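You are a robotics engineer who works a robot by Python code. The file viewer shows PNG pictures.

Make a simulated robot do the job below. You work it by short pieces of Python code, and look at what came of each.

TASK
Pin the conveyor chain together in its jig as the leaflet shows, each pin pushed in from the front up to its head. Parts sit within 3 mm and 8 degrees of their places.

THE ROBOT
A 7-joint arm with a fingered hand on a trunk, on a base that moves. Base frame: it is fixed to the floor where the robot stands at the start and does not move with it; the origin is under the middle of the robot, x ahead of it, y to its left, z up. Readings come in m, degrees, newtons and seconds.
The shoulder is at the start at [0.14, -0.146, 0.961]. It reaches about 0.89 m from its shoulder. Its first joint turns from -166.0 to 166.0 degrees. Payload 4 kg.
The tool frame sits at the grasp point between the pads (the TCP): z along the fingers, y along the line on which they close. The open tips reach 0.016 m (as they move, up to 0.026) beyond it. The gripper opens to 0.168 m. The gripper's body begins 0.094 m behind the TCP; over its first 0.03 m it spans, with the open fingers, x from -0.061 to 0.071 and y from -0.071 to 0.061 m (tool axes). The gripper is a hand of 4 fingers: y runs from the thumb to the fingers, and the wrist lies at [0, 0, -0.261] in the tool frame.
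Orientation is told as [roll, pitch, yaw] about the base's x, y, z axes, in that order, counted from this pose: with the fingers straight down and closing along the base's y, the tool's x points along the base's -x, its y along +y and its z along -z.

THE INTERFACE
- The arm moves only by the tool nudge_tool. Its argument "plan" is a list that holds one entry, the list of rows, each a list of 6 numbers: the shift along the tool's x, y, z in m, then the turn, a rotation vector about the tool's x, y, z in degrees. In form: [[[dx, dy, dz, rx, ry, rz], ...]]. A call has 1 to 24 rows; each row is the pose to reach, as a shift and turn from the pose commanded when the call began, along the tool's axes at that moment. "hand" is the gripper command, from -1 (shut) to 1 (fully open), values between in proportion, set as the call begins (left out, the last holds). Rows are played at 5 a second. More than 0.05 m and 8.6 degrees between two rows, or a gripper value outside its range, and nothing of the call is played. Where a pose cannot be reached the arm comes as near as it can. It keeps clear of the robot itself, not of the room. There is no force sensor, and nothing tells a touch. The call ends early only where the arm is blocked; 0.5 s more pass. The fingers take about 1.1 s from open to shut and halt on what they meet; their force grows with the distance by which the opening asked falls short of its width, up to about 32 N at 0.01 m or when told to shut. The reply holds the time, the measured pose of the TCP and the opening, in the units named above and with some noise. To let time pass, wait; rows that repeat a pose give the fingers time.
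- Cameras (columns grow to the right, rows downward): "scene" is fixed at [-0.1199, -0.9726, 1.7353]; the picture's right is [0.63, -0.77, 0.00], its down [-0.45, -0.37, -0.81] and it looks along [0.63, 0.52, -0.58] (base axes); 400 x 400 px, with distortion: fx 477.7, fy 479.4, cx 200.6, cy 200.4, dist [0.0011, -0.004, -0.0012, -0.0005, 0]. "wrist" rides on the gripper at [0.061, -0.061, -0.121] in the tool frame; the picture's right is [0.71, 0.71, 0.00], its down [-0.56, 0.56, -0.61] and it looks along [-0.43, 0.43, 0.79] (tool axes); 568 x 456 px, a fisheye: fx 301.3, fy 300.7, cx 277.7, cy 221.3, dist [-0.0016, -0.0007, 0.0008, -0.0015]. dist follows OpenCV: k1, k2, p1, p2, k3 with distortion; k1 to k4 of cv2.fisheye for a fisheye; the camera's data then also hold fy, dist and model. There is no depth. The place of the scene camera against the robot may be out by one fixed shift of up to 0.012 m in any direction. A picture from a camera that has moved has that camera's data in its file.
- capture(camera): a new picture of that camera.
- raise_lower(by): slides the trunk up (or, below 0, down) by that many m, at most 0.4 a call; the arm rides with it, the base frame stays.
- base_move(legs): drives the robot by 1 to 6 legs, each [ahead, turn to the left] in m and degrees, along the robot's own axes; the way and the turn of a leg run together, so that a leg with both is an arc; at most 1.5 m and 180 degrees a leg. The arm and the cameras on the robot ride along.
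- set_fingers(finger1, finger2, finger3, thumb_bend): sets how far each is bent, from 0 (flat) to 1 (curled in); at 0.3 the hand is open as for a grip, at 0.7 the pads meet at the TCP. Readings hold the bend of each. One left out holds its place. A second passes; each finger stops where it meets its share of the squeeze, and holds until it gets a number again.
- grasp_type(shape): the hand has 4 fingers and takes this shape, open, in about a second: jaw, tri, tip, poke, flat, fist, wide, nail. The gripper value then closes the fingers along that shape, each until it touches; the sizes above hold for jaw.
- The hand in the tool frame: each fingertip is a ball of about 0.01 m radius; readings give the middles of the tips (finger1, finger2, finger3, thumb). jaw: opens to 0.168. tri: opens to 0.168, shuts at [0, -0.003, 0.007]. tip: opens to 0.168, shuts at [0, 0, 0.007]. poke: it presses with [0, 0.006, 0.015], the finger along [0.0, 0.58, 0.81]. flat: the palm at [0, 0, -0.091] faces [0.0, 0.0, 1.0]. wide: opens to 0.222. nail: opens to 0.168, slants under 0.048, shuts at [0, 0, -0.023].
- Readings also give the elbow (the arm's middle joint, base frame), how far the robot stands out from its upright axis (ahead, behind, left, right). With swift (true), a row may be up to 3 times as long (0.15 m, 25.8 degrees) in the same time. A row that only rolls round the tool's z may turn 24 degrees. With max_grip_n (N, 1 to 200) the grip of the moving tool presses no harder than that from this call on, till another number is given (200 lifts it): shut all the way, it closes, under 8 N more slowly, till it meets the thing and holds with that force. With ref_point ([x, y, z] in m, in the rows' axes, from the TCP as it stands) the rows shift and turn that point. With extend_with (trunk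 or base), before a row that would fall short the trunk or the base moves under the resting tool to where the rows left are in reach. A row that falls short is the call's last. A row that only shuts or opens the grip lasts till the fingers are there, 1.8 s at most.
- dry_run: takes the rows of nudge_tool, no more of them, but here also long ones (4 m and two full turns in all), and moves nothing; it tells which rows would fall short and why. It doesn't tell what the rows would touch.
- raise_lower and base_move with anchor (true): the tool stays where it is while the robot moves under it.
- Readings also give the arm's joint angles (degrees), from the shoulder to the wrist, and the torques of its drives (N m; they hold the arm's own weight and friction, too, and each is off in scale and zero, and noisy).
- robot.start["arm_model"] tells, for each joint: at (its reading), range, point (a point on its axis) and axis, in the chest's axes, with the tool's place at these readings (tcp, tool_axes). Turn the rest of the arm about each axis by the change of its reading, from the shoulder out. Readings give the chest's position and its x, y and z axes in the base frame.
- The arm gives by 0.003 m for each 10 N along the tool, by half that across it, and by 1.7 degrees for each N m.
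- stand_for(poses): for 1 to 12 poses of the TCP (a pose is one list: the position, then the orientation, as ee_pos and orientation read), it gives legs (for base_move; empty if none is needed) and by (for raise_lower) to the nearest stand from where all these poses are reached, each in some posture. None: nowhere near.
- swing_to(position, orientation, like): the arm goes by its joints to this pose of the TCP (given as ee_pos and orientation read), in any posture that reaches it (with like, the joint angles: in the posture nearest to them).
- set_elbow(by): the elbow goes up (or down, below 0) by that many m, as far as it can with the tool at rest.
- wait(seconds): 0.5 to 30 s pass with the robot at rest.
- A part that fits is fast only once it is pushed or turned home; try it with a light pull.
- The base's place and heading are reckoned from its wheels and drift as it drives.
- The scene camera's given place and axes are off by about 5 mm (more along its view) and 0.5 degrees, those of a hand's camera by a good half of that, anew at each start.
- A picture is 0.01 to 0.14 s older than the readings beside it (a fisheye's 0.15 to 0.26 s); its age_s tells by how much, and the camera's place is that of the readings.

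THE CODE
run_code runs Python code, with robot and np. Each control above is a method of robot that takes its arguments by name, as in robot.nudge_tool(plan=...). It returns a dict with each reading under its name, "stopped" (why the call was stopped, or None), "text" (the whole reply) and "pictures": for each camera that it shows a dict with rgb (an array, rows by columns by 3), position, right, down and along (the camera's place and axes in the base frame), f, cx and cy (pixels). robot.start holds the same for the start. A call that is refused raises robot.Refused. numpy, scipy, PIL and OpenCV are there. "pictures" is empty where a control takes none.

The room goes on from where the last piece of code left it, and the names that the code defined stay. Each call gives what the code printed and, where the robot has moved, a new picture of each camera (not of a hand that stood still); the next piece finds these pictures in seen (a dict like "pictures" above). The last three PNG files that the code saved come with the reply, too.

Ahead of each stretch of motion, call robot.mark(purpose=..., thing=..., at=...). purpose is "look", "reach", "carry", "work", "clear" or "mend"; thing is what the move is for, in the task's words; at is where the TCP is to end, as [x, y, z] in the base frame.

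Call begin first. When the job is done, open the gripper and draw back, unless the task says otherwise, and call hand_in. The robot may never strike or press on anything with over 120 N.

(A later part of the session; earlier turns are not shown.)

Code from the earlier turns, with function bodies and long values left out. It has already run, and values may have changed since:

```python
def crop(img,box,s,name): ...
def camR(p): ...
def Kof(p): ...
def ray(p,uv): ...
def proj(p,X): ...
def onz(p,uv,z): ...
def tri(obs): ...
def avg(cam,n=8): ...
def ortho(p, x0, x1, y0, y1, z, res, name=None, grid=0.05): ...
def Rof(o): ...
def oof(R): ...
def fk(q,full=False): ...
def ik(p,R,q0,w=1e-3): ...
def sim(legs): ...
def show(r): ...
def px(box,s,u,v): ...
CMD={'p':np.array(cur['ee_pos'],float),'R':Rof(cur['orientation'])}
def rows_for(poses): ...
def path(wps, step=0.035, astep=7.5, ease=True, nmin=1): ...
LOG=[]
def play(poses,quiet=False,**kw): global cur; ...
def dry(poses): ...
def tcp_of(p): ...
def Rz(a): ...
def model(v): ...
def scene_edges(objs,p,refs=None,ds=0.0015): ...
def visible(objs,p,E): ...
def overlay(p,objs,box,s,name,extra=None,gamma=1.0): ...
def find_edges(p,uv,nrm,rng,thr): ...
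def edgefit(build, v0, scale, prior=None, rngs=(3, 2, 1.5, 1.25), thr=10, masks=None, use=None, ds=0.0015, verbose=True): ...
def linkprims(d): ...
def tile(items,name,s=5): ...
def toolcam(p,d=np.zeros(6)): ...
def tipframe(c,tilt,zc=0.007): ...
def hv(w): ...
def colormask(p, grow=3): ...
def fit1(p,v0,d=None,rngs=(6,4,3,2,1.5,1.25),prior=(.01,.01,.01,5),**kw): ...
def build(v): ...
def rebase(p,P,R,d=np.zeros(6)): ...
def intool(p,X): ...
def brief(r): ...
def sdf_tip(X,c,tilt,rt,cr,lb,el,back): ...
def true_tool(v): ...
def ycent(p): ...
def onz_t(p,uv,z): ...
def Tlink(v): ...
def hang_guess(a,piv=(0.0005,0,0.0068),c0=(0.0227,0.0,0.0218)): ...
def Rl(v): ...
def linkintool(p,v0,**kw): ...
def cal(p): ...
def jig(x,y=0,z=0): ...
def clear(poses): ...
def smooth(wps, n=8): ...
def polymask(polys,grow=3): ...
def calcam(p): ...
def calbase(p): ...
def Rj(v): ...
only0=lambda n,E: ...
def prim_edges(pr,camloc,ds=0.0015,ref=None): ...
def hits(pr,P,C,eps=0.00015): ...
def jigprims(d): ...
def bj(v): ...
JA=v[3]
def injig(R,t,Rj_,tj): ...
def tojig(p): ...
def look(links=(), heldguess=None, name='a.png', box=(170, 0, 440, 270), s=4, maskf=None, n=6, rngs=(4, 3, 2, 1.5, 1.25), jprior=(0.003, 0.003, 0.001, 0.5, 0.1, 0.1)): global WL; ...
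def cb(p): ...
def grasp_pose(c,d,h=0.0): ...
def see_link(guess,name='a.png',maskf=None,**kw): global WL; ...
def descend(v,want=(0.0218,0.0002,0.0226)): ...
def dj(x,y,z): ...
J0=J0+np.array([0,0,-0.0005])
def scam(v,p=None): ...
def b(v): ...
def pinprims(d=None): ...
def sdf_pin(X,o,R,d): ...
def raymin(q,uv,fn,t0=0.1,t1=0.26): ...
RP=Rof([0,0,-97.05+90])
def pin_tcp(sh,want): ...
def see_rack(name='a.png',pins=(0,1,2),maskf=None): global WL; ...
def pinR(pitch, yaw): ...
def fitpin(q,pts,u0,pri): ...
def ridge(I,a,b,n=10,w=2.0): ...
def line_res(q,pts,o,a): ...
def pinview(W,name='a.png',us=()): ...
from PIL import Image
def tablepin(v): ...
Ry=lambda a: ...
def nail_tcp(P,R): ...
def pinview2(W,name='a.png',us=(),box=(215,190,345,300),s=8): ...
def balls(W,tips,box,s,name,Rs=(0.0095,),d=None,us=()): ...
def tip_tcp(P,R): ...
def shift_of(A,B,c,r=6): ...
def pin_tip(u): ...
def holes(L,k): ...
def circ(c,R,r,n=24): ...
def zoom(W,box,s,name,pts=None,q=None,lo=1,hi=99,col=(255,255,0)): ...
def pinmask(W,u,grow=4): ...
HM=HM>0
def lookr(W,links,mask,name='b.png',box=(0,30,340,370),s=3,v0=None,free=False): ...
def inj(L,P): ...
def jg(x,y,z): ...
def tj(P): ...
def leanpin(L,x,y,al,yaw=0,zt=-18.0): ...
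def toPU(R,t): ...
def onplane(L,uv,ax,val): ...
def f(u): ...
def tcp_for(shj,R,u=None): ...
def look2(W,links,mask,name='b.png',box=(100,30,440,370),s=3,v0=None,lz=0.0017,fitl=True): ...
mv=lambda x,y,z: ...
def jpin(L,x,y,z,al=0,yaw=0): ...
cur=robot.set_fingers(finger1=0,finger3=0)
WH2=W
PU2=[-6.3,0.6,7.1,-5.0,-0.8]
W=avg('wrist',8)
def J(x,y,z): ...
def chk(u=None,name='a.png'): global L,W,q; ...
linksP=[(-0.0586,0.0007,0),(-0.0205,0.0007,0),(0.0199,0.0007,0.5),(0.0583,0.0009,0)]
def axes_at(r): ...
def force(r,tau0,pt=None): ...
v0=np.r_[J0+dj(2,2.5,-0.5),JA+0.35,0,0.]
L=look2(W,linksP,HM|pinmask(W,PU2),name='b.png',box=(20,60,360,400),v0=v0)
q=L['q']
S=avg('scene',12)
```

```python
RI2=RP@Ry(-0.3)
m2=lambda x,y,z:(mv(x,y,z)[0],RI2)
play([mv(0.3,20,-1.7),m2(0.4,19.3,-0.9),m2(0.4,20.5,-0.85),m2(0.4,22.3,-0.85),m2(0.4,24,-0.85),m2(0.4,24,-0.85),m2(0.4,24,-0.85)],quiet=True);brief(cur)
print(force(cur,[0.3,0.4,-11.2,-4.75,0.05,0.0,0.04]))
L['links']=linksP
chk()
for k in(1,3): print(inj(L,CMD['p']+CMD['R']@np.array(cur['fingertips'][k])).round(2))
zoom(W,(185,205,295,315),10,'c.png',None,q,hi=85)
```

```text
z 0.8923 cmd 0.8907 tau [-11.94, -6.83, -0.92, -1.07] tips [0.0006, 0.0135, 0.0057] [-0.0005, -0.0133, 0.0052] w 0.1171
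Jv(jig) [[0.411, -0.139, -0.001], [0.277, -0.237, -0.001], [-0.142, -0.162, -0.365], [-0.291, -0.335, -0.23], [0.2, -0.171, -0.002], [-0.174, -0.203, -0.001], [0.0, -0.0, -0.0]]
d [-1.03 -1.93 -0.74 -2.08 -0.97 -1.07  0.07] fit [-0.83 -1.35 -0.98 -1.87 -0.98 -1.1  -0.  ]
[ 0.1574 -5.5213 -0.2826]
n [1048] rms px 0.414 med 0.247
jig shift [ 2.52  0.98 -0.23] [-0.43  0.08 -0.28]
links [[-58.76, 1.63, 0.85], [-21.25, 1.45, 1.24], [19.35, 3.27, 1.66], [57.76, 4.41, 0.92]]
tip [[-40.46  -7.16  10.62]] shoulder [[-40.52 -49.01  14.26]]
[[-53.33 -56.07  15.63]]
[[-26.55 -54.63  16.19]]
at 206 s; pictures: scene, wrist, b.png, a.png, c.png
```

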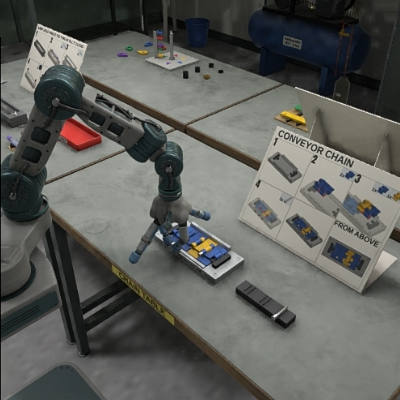

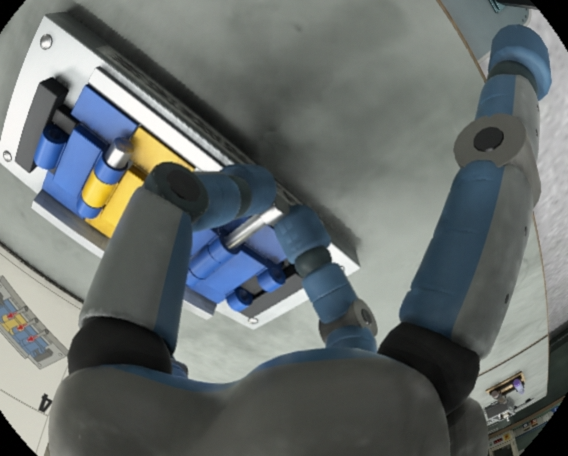

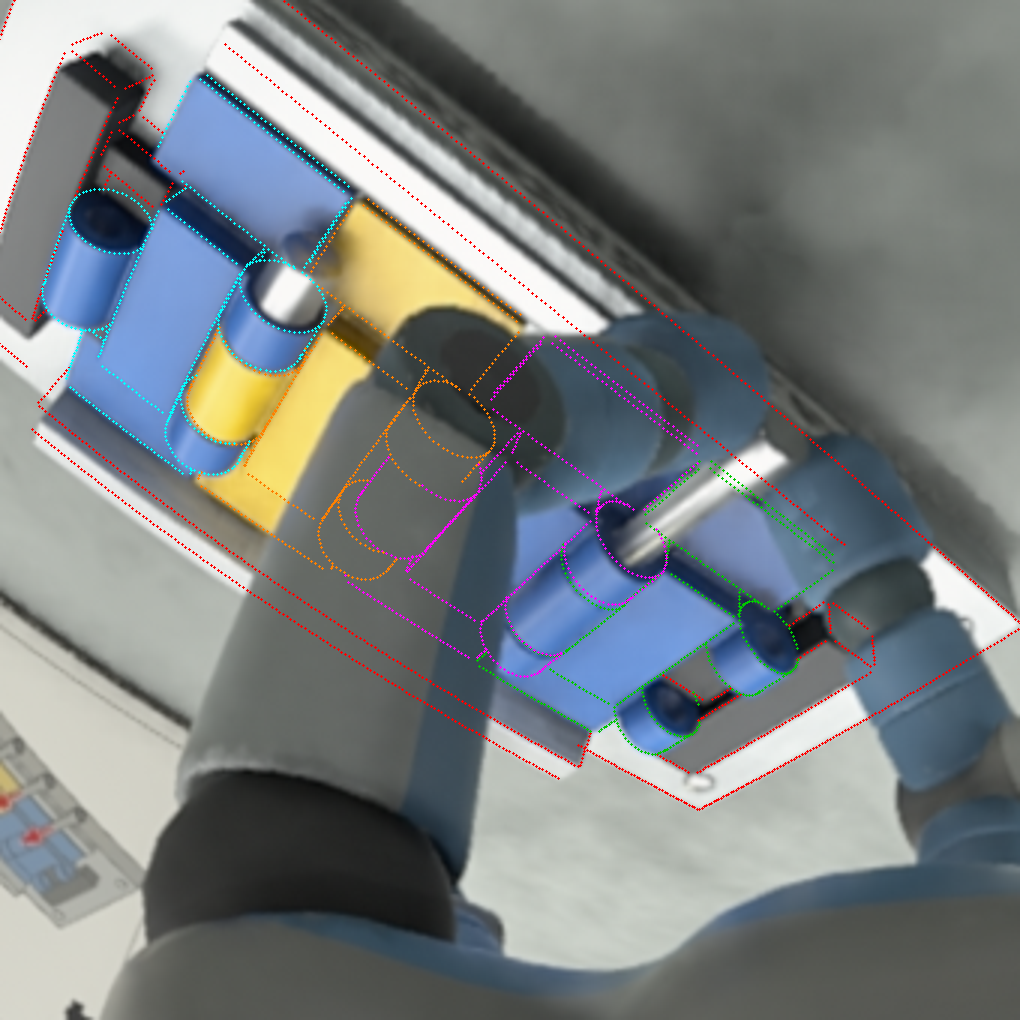

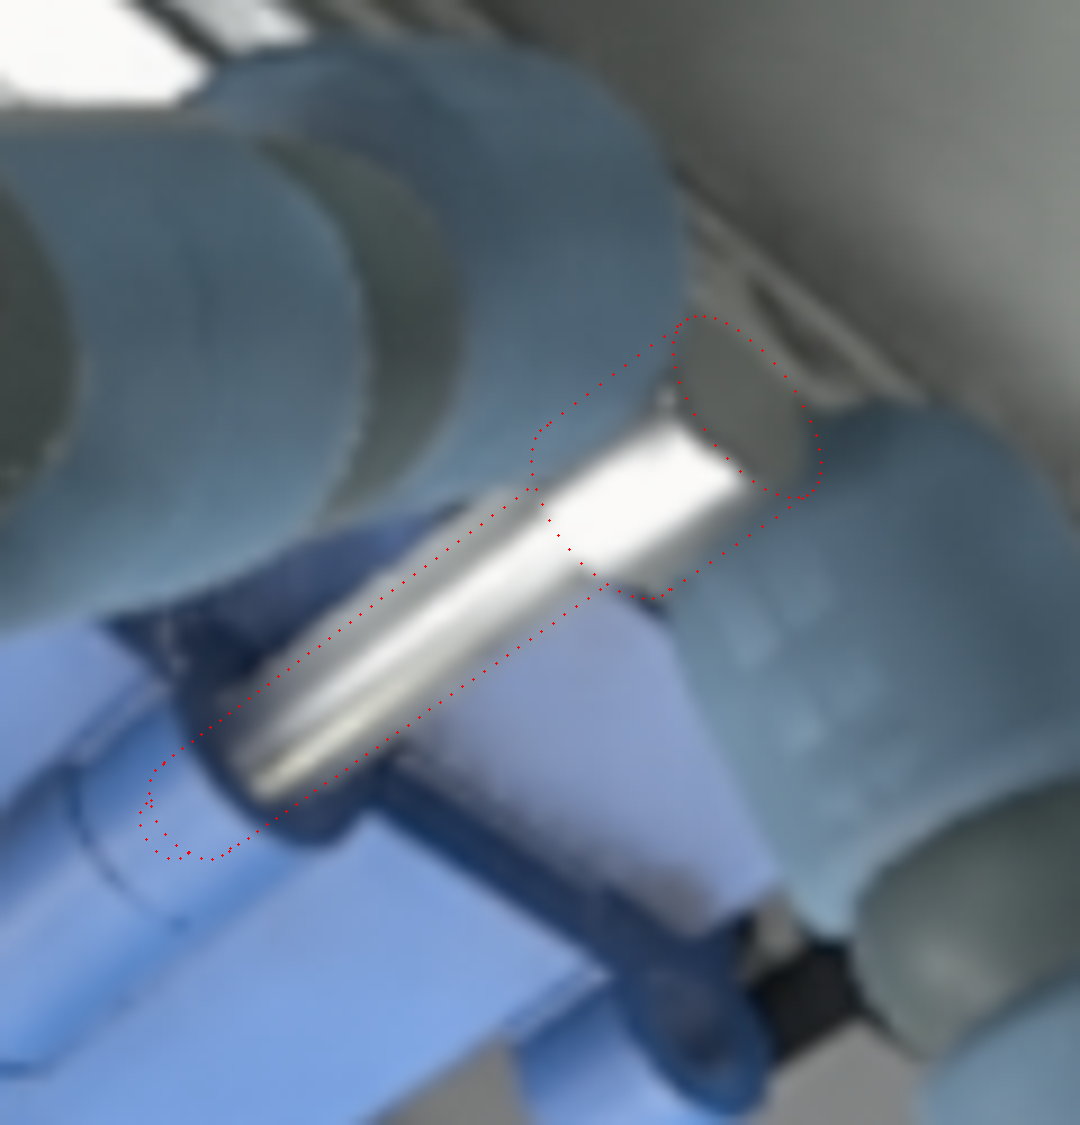

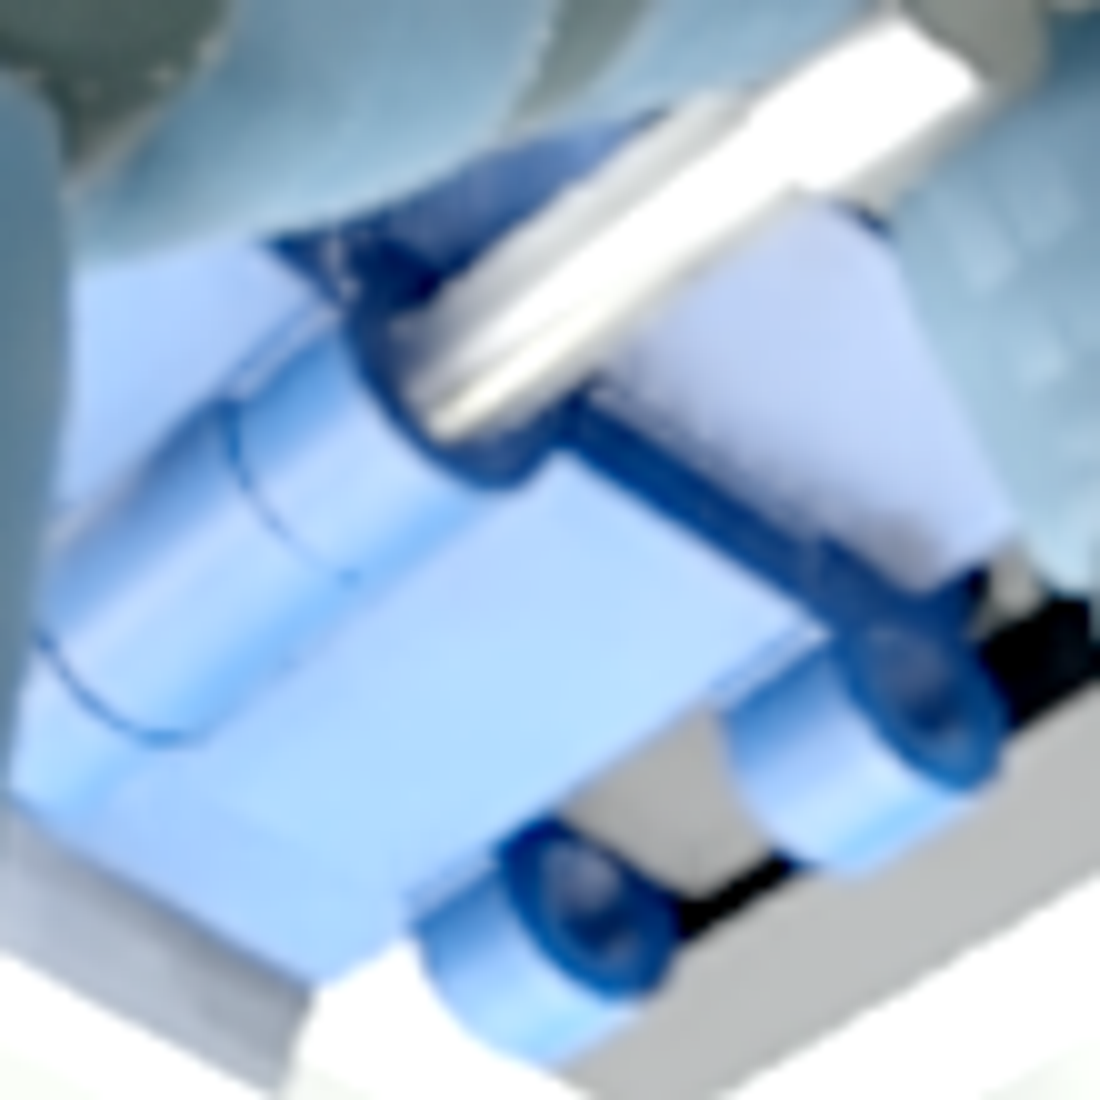

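```python
def chk2(dy,u=None,dx=2,dz=-0.5):
    global L,q
    u=PU2 if u is None else u
    v0=np.r_[J0+dj(dx,dy,dz),JA+0.4,0,0.]
    L=look2(W,linksP,HM|pinmask(W,u),name='b.png',box=(20,60,360,400),v0=v0);q=L['q']
    print('tip',inj(L,CMD['p']+CMD['R']@pin_tip(u)*1e-3).round(2),'shoulder',inj(L,CMD['p']+CMD['R']@np.array(u[:3])*1e-3).round(2))
    for k in(1,3): print(inj(L,CMD['p']+CMD['R']@np.array(cur['fingertips'][k])).round(2))
chk2(2.5)
chk2(3.2)
```

```text
n [1257] rms px 0.367 med 0.211
jig shift [ 2.11  3.38 -0.39] [ 0.55 -0.16 -0.22]
links [[-58.63, 0.68, -0.1], [-20.97, -0.11, 0.37], [19.83, 0.57, 0.68], [58.22, 0.98, -0.11]]
tip [[-40.14  -8.88  10.97]] shoulder [[-40.91 -50.71  14.58]]
[[-53.83 -57.56  16.  ]]
[[-27.03 -56.58  16.44]]
n [1259] rms px 0.367 med 0.212
jig shift [ 2.11  3.38 -0.39] [ 0.55 -0.16 -0.22]
links [[-58.63, 0.68, -0.08], [-20.97, -0.12, 0.36], [19.83, 0.57, 0.68], [58.22, 0.98, -0.11]]
tip [[-40.14  -8.88  10.97]] shoulder [[-40.91 -50.71  14.58]]
[[-53.83 -57.56  16.  ]]
[[-27.03 -56.58  16.44]]
at 206 s; pictures: b.png
```

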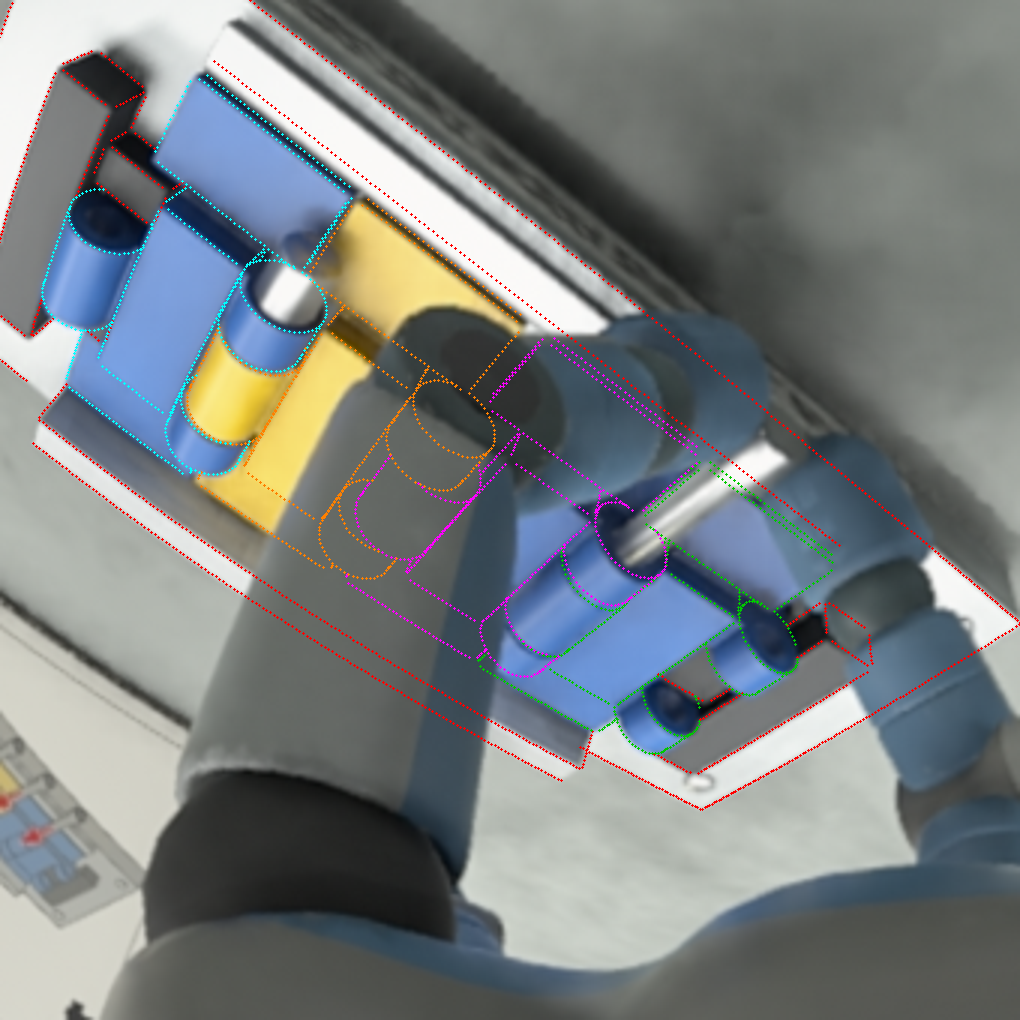

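```python
W3=W;L3=L
def big(W,box,s,name,lo=1,hi=99,method=Image.LANCZOS):
    im=np.asarray(W['rgb'],float)[box[1]:box[3],box[0]:box[2]];a,b=np.percentile(im,lo),np.percentile(im,hi)
    Image.fromarray((np.clip((im-a)/(b-a),0,1)*255).astype(np.uint8)).resize(((box[2]-box[0])*s,(box[3]-box[1])*s),method).save(name)
big(WH2,(208,228,244,264),28,'a.png')
big(WL,(208,228,244,264),28,'b.png')
W=avg('wrist',24);big(W,(192,215,256,279),16,'c.png',hi=90)
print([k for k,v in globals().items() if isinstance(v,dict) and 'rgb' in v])
```

```text
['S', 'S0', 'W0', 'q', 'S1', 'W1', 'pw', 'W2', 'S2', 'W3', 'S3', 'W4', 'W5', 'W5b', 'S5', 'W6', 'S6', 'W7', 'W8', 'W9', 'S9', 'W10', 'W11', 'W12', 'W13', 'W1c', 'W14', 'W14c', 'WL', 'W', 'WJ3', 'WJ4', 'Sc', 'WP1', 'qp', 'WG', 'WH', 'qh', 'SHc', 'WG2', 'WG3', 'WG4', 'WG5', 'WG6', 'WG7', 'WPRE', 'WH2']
at 206 s; pictures: a.png, b.png, c.png
```

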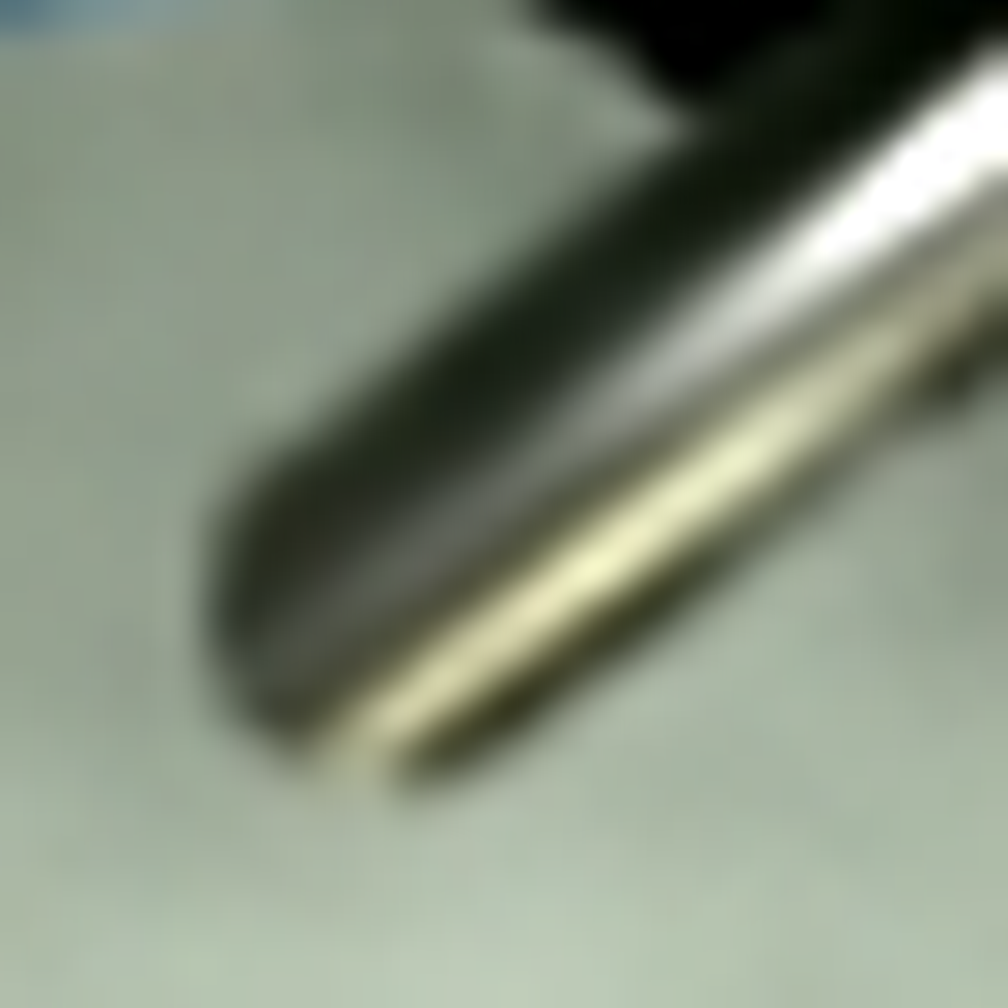

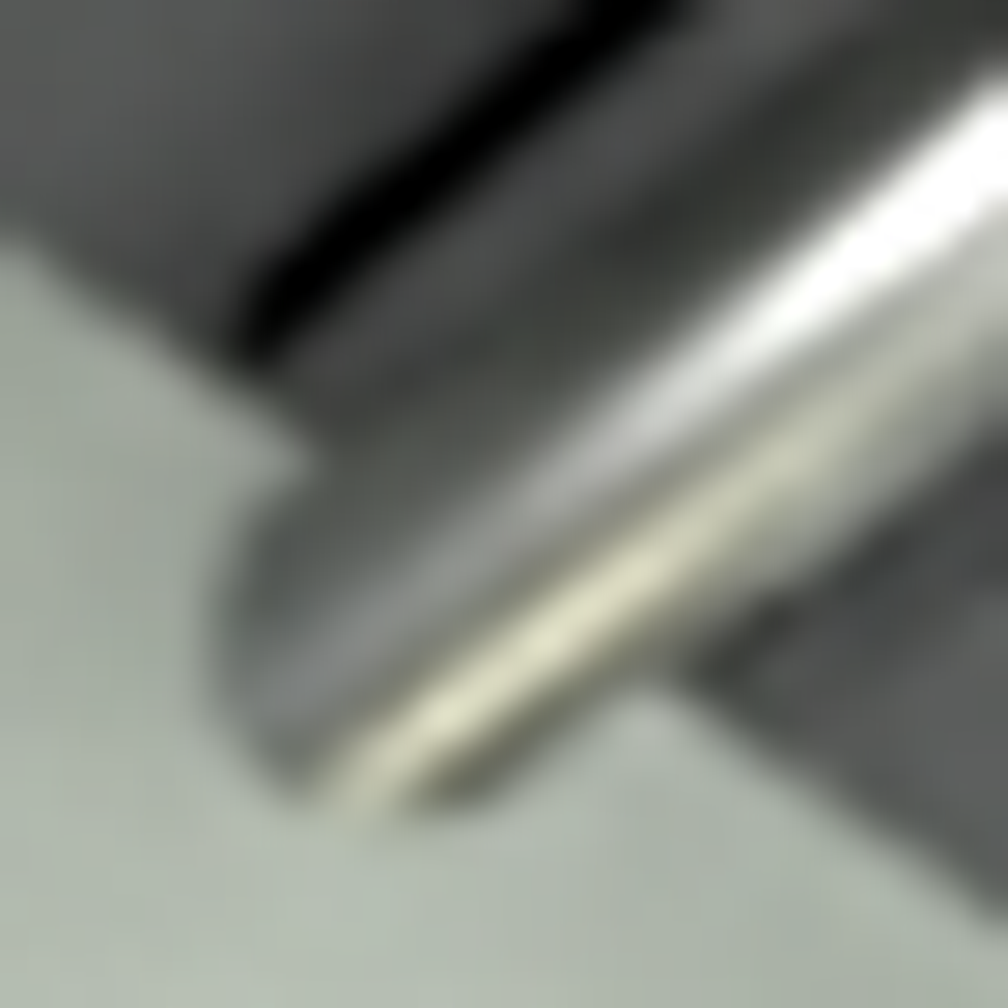

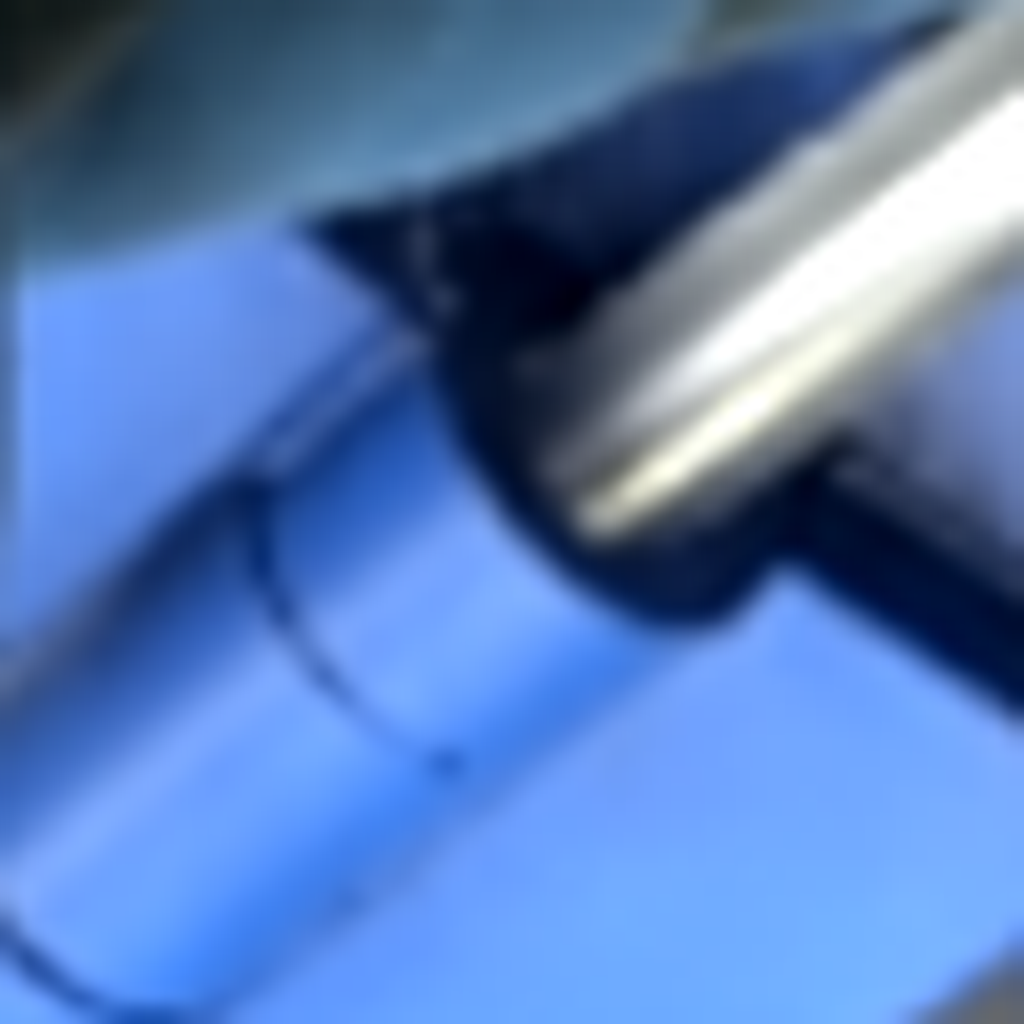

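```python
RI3=RP@Ry(-2.5)
m3=lambda x,y,z,a=-2.5:(mv(x,y,z)[0],RP@Ry(a))
play([m3(0.5,20.5,-1.2,-0.9),m3(0.7,19.0,-1.9,-1.9),m3(0.7,18.8,-2.3),m3(0.7,19.8,-2.3),m3(0.7,21,-2.3),m3(0.7,22.0,-2.3),m3(0.7,22.0,-2.3),m3(0.7,22.0,-2.3)],quiet=True);brief(cur)
print(force(cur,[0.3,0.4,-11.2,-4.75,0.05,0.0,0.04]))
W=avg('wrist',12);W4=W
chk2(1.0);pinview(W,'a.png',[PU2]);big(W,(192,215,256,279),16,'c.png',hi=90)
```

```text
z 0.8917 cmd 0.8892 tau [-11.73, -5.9, -0.49, -0.66] tips [0.0006, 0.0135, 0.0057] [-0.0005, -0.0133, 0.0052] w 0.1172
Jv(jig) [[0.41, -0.14, -0.001], [0.276, -0.239, -0.001], [-0.147, -0.159, -0.366], [-0.302, -0.329, -0.235], [0.205, -0.178, -0.008], [-0.175, -0.202, -0.009], [-0.0, -0.0, -0.0]]
d [-0.82 -0.9  -0.53 -1.15 -0.54 -0.66  0.04] fit [-0.4  -0.73 -0.57 -1.11 -0.55 -0.66 -0.  ]
[-0.1012 -3.1784 -0.1382]
n [1258] rms px 0.361 med 0.2
jig shift [ 2.06  2.04 -0.74] [ 0.57  0.01 -0.29]
links [[-58.58, 0.74, -0.11], [-20.91, -0.44, -0.18], [19.89, 0.6, 0.55], [58.23, 1.0, -0.09]]
tip [[-39.83  -9.15  11.61]] shoulder [[-40.62 -51.09  13.65]]
[[-53.56 -57.98  14.77]]
[[-26.75 -57.03  15.34]]
at 208 s; pictures: scene, wrist, b.png, a.png, c.png
```

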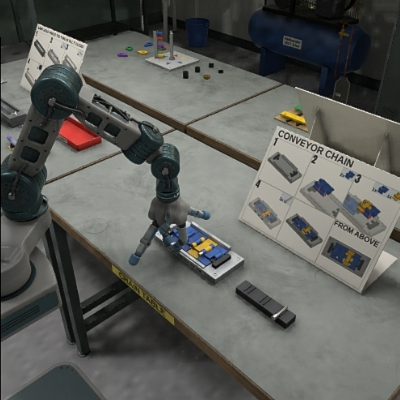

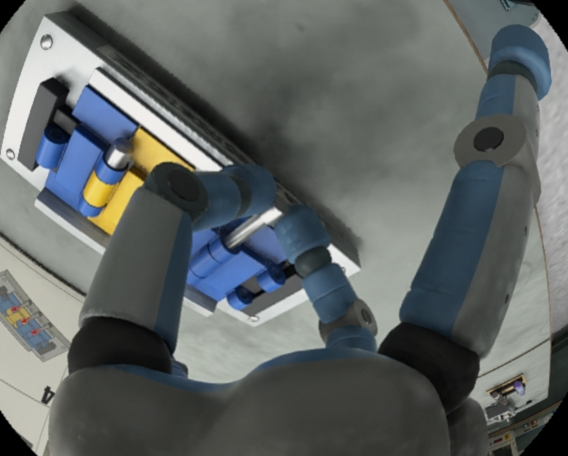

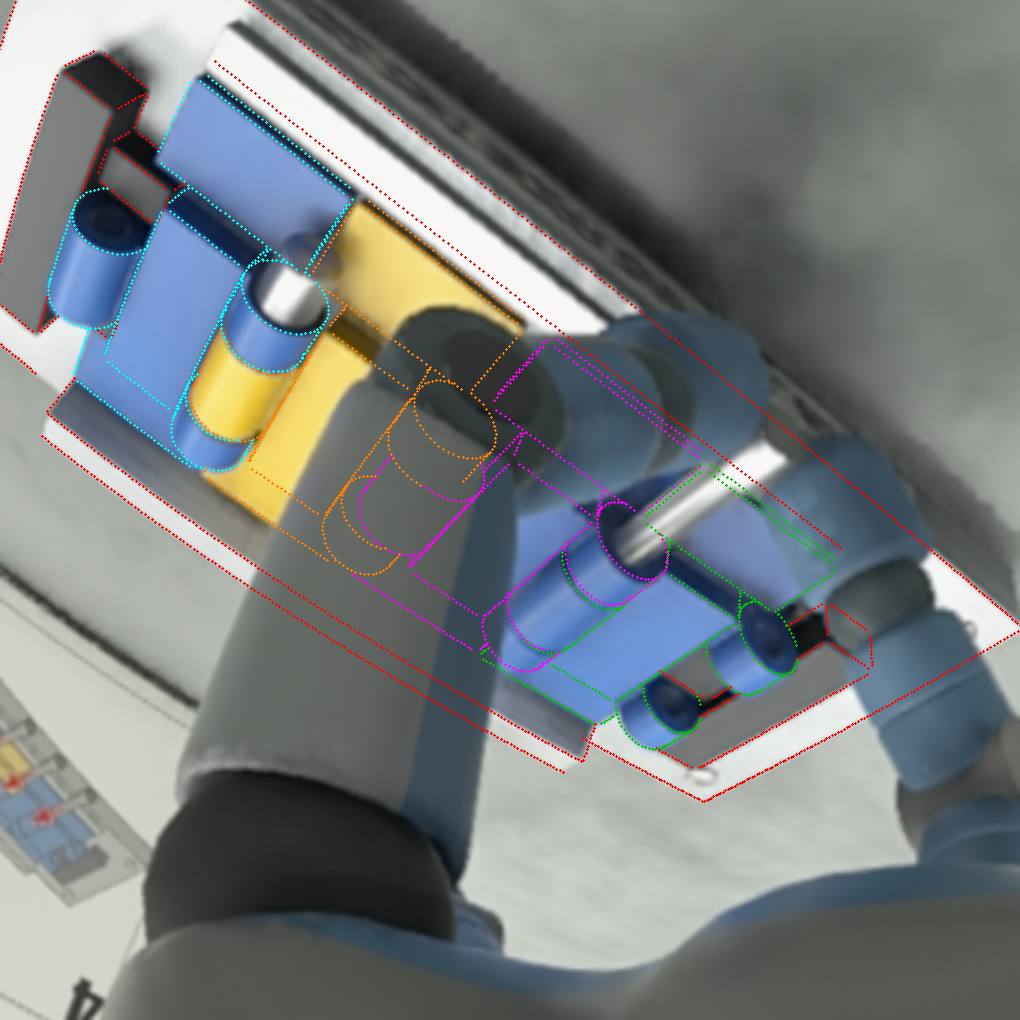

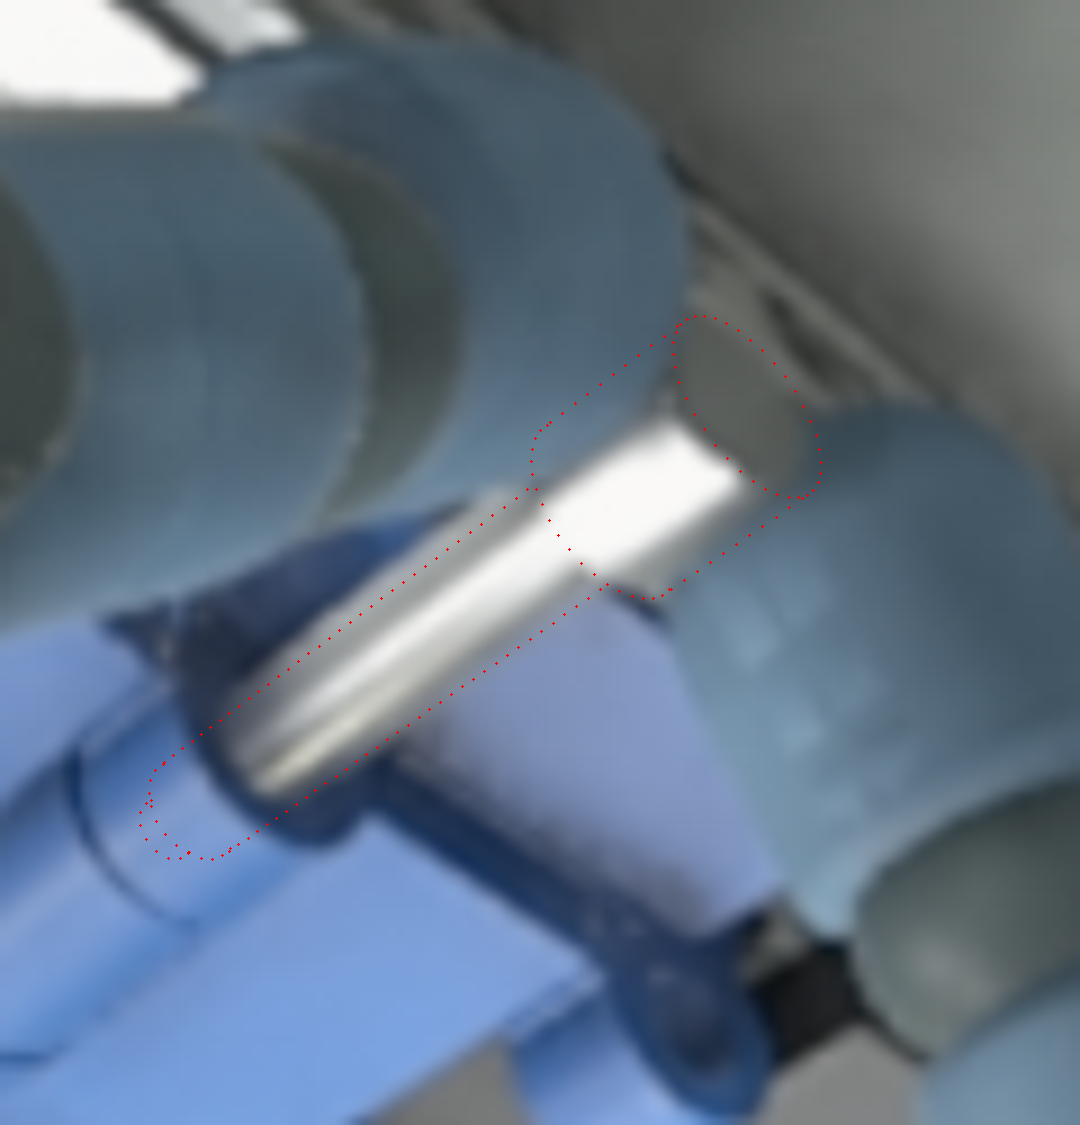

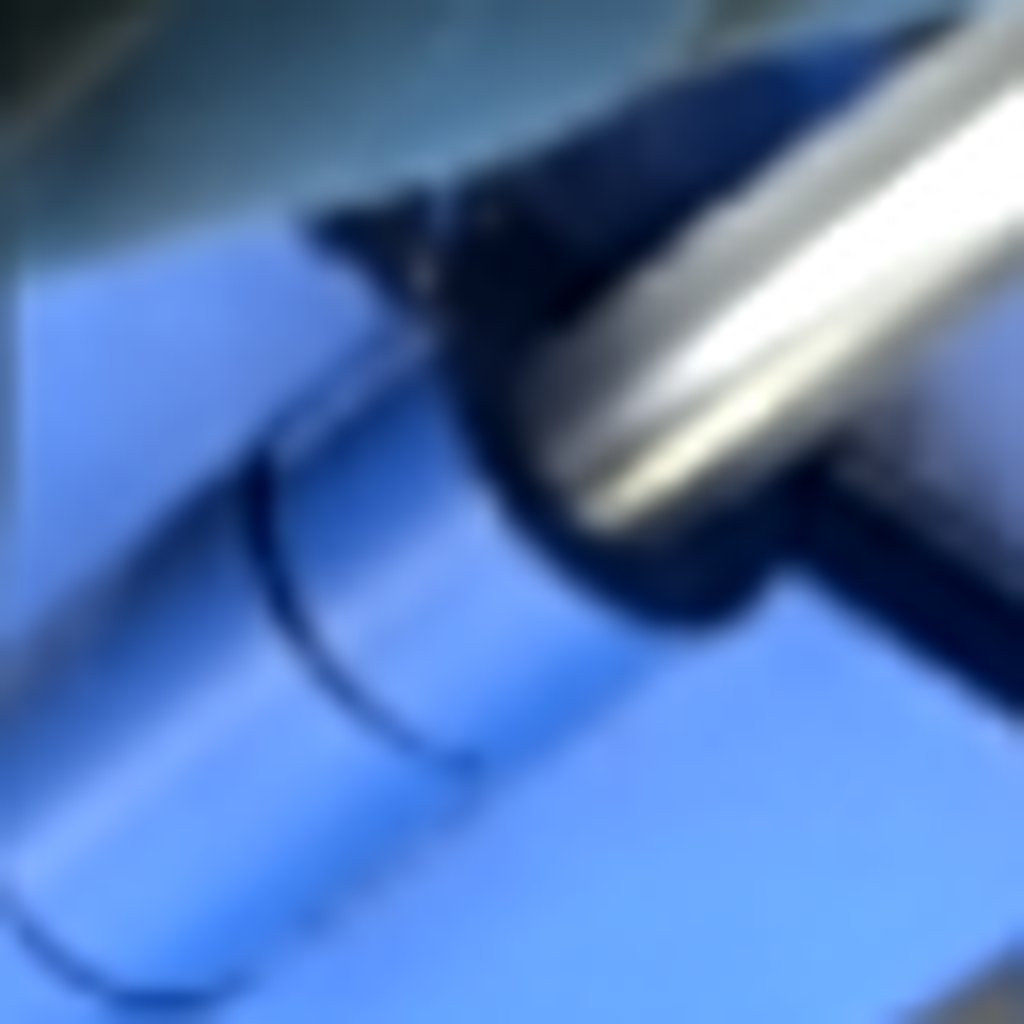

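```python
from scipy.ndimage import map_coordinates
def seam(W,L,x,y,z=10.3,r=8.7,phis=range(0,125,10)):
    q=L['q'];im=(np.asarray(W['rgb'],float)/255)**2.2;g=im[...,2]+im[...,1];out=[]
    for ph in phis:
        s=np.linspace(-3.2,3.2,33)
        P=np.array([L['tj']+L['Rj']@np.array([x+r*np.cos(np.radians(ph)),y+t,z+r*np.sin(np.radians(ph))])*1e-3 for t in s])
        uv=proj(q,P);v=map_coordinates(g,[uv[:,1],uv[:,0]],order=1)
        b=np.interp(s,[s[2],s[-3]],[v[:5].mean(),v[-5:].mean()]);d=(1-v/b)[4:-4]
        out.append((ph,round(d.sum()*0.2,2),round(y+(d.clip(0)**2*s[4:-4]).sum()/(d.clip(0)**2).sum(),2)))
    return out
for WW,LL in((W3,L3),(W4,L)):
    print('front',[tuple(map(float,t)) for t in seam(WW,LL,-39.7,-10.2)])
    print('rear',[tuple(map(float,t)) for t in seam(WW,LL,-39.7,10.9)])
print(inj(L,L['q']['position']))
```

```text
code186:9: RuntimeWarning: invalid value encountered in scalar divide
  out.append((ph,round(d.sum()*0.2,2),round(y+(d.clip(0)**2*s[4:-4]).sum()/(d.clip(0)**2).sum(),2)))
front [(0.0, -0.23, nan), (10.0, -0.15, -8.75), (20.0, 1.42, -10.16), (30.0, 0.78, -10.23), (40.0, 0.93, -9.88), (50.0, 0.89, -9.9), (60.0, 0.62, -9.7), (70.0, 0.69, -9.6), (80.0, 0.37, -9.5), (90.0, 0.17, -9.27), (100.0, 0.24, -9.58), (110.0, 0.33, -9.17), (120.0, 0.01, -8.48)]
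rear [(0.0, 0.68, 11.49), (10.0, 0.63, 11.43), (20.0, 0.36, 11.92), (30.0, 0.17, 12.32), (40.0, 0.46, 11.83), (50.0, 0.51, 11.09), (60.0, 1.15, 11.21), (70.0, 1.15, 11.34), (80.0, 1.26, 11.31), (90.0, 1.07, 11.35), (100.0, 0.91, 11.27), (110.0, 1.2, 11.16), (120.0, 0.91, 11.09)]
front [(0.0, 0.17, -10.87), (10.0, 0.97, -10.14), (20.0, 2.05, -10.4), (30.0, 1.53, -10.22), (40.0, 1.49, -10.17), (50.0, 1.46, -9.99), (60.0, 1.12, -9.82), (70.0, 1.0, -9.71), (80.0, 0.9, -9.69), (90.0, 0.61, -9.6), (100.0, 0.4, -9.46), (110.0, 0.55, -9.63), (120.0, 0.11, -8.66)]
rear [(0.0, 0.49, 11.81), (10.0, 0.39, 11.97), (20.0, -0.09, 12.48), (30.0, -0.18, 12.69), (40.0, -0.32, nan), (50.0, -0.11, 11.13), (60.0, 0.65, 10.99), (70.0, 0.76, 11.12), (80.0, 0.9, 11.24), (90.0, 0.94, 11.25), (100.0, 0.9, 11.19), (110.0, 1.21, 10.99), (120.0, 1.04, 10.85)]
[[  20.7993 -125.8925  135.402 ]]
at 208 s; pictures: none, as the robot has not moved
```

```python
play([m3(0.7,20.3,-2.3),m3(1.0,19.4,-2.6),m3(1.7,19.3,-3.0),m3(1.7,19.3,-3.0),m3(1.7,19.3,-3.0)],quiet=True);brief(cur)
print(force(cur,[0.3,0.4,-11.2,-4.75,0.05,0.0,0.04]))
W=avg('wrist',12);W5_=W
chk2(0.2);pinview(W,'a.png',[PU2]);big(W,(186,220,250,284),16,'c.png',hi=90)
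def seams(x=-39.7):
    print('front',[tuple(map(float,t)) for t in seam(W,L,x,-10.2,phis=range(20,120,10))])
    print('rear',[tuple(map(float,t)) for t in seam(W,L,x,10.9,phis=range(50,130,10))])
seams()
```

```text
z 0.8894 cmd 0.8885 tau [-11.45, -4.62, 0.07, -0.02] tips [0.0006, 0.0135, 0.0057] [-0.0005, -0.0133, 0.0052] w 0.1172
Jv(jig) [[0.408, -0.141, -0.001], [0.275, -0.24, -0.001], [-0.148, -0.159, -0.365], [-0.303, -0.328, -0.235], [0.205, -0.179, -0.008], [-0.176, -0.201, -0.009], [-0.0, -0.0, -0.0]]
d [-0.34 -0.04 -0.25  0.13  0.02 -0.02  0.03] fit [ 0.02  0.02 -0.07 -0.04  0.02  0.01 -0.  ]
[-0.029   0.0595 -0.1978]
n [1269] rms px 0.376 med 0.196
jig shift [ 2.53 -0.22 -1.46] [ 0.51  0.05 -0.18]
links [[-58.61, 0.68, -0.43], [-20.81, -0.32, 0.18], [19.86, 0.61, 0.74], [58.25, 0.94, -0.06]]
tip [[-39.28  -9.66  11.62]] shoulder [[-40.02 -51.61  13.57]]
[[-52.95 -58.51  14.68]]
[[-26.15 -57.54  15.26]]
front [(20.0, 1.81, -10.23), (30.0, 1.23, -9.99), (40.0, 1.11, -10.03), (50.0, 1.11, -9.86), (60.0, 1.19, -9.8), (70.0, 1.01, -9.65), (80.0, 0.78, -9.65), (90.0, 0.4, -9.54), (100.0, 0.52, -9.68), (110.0, 0.17, -9.15)]
rear [(50.0, 0.0, 10.91), (60.0, 0.56, 11.14), (70.0, 0.86, 11.21), (80.0, 0.88, 11.23), (90.0, 0.51, 11.18), (100.0, 0.64, 11.03), (110.0, 0.27, 11.5), (120.0, 0.29, 9.97)]
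at 209 s; pictures: scene, wrist, b.png, a.png, c.png
```

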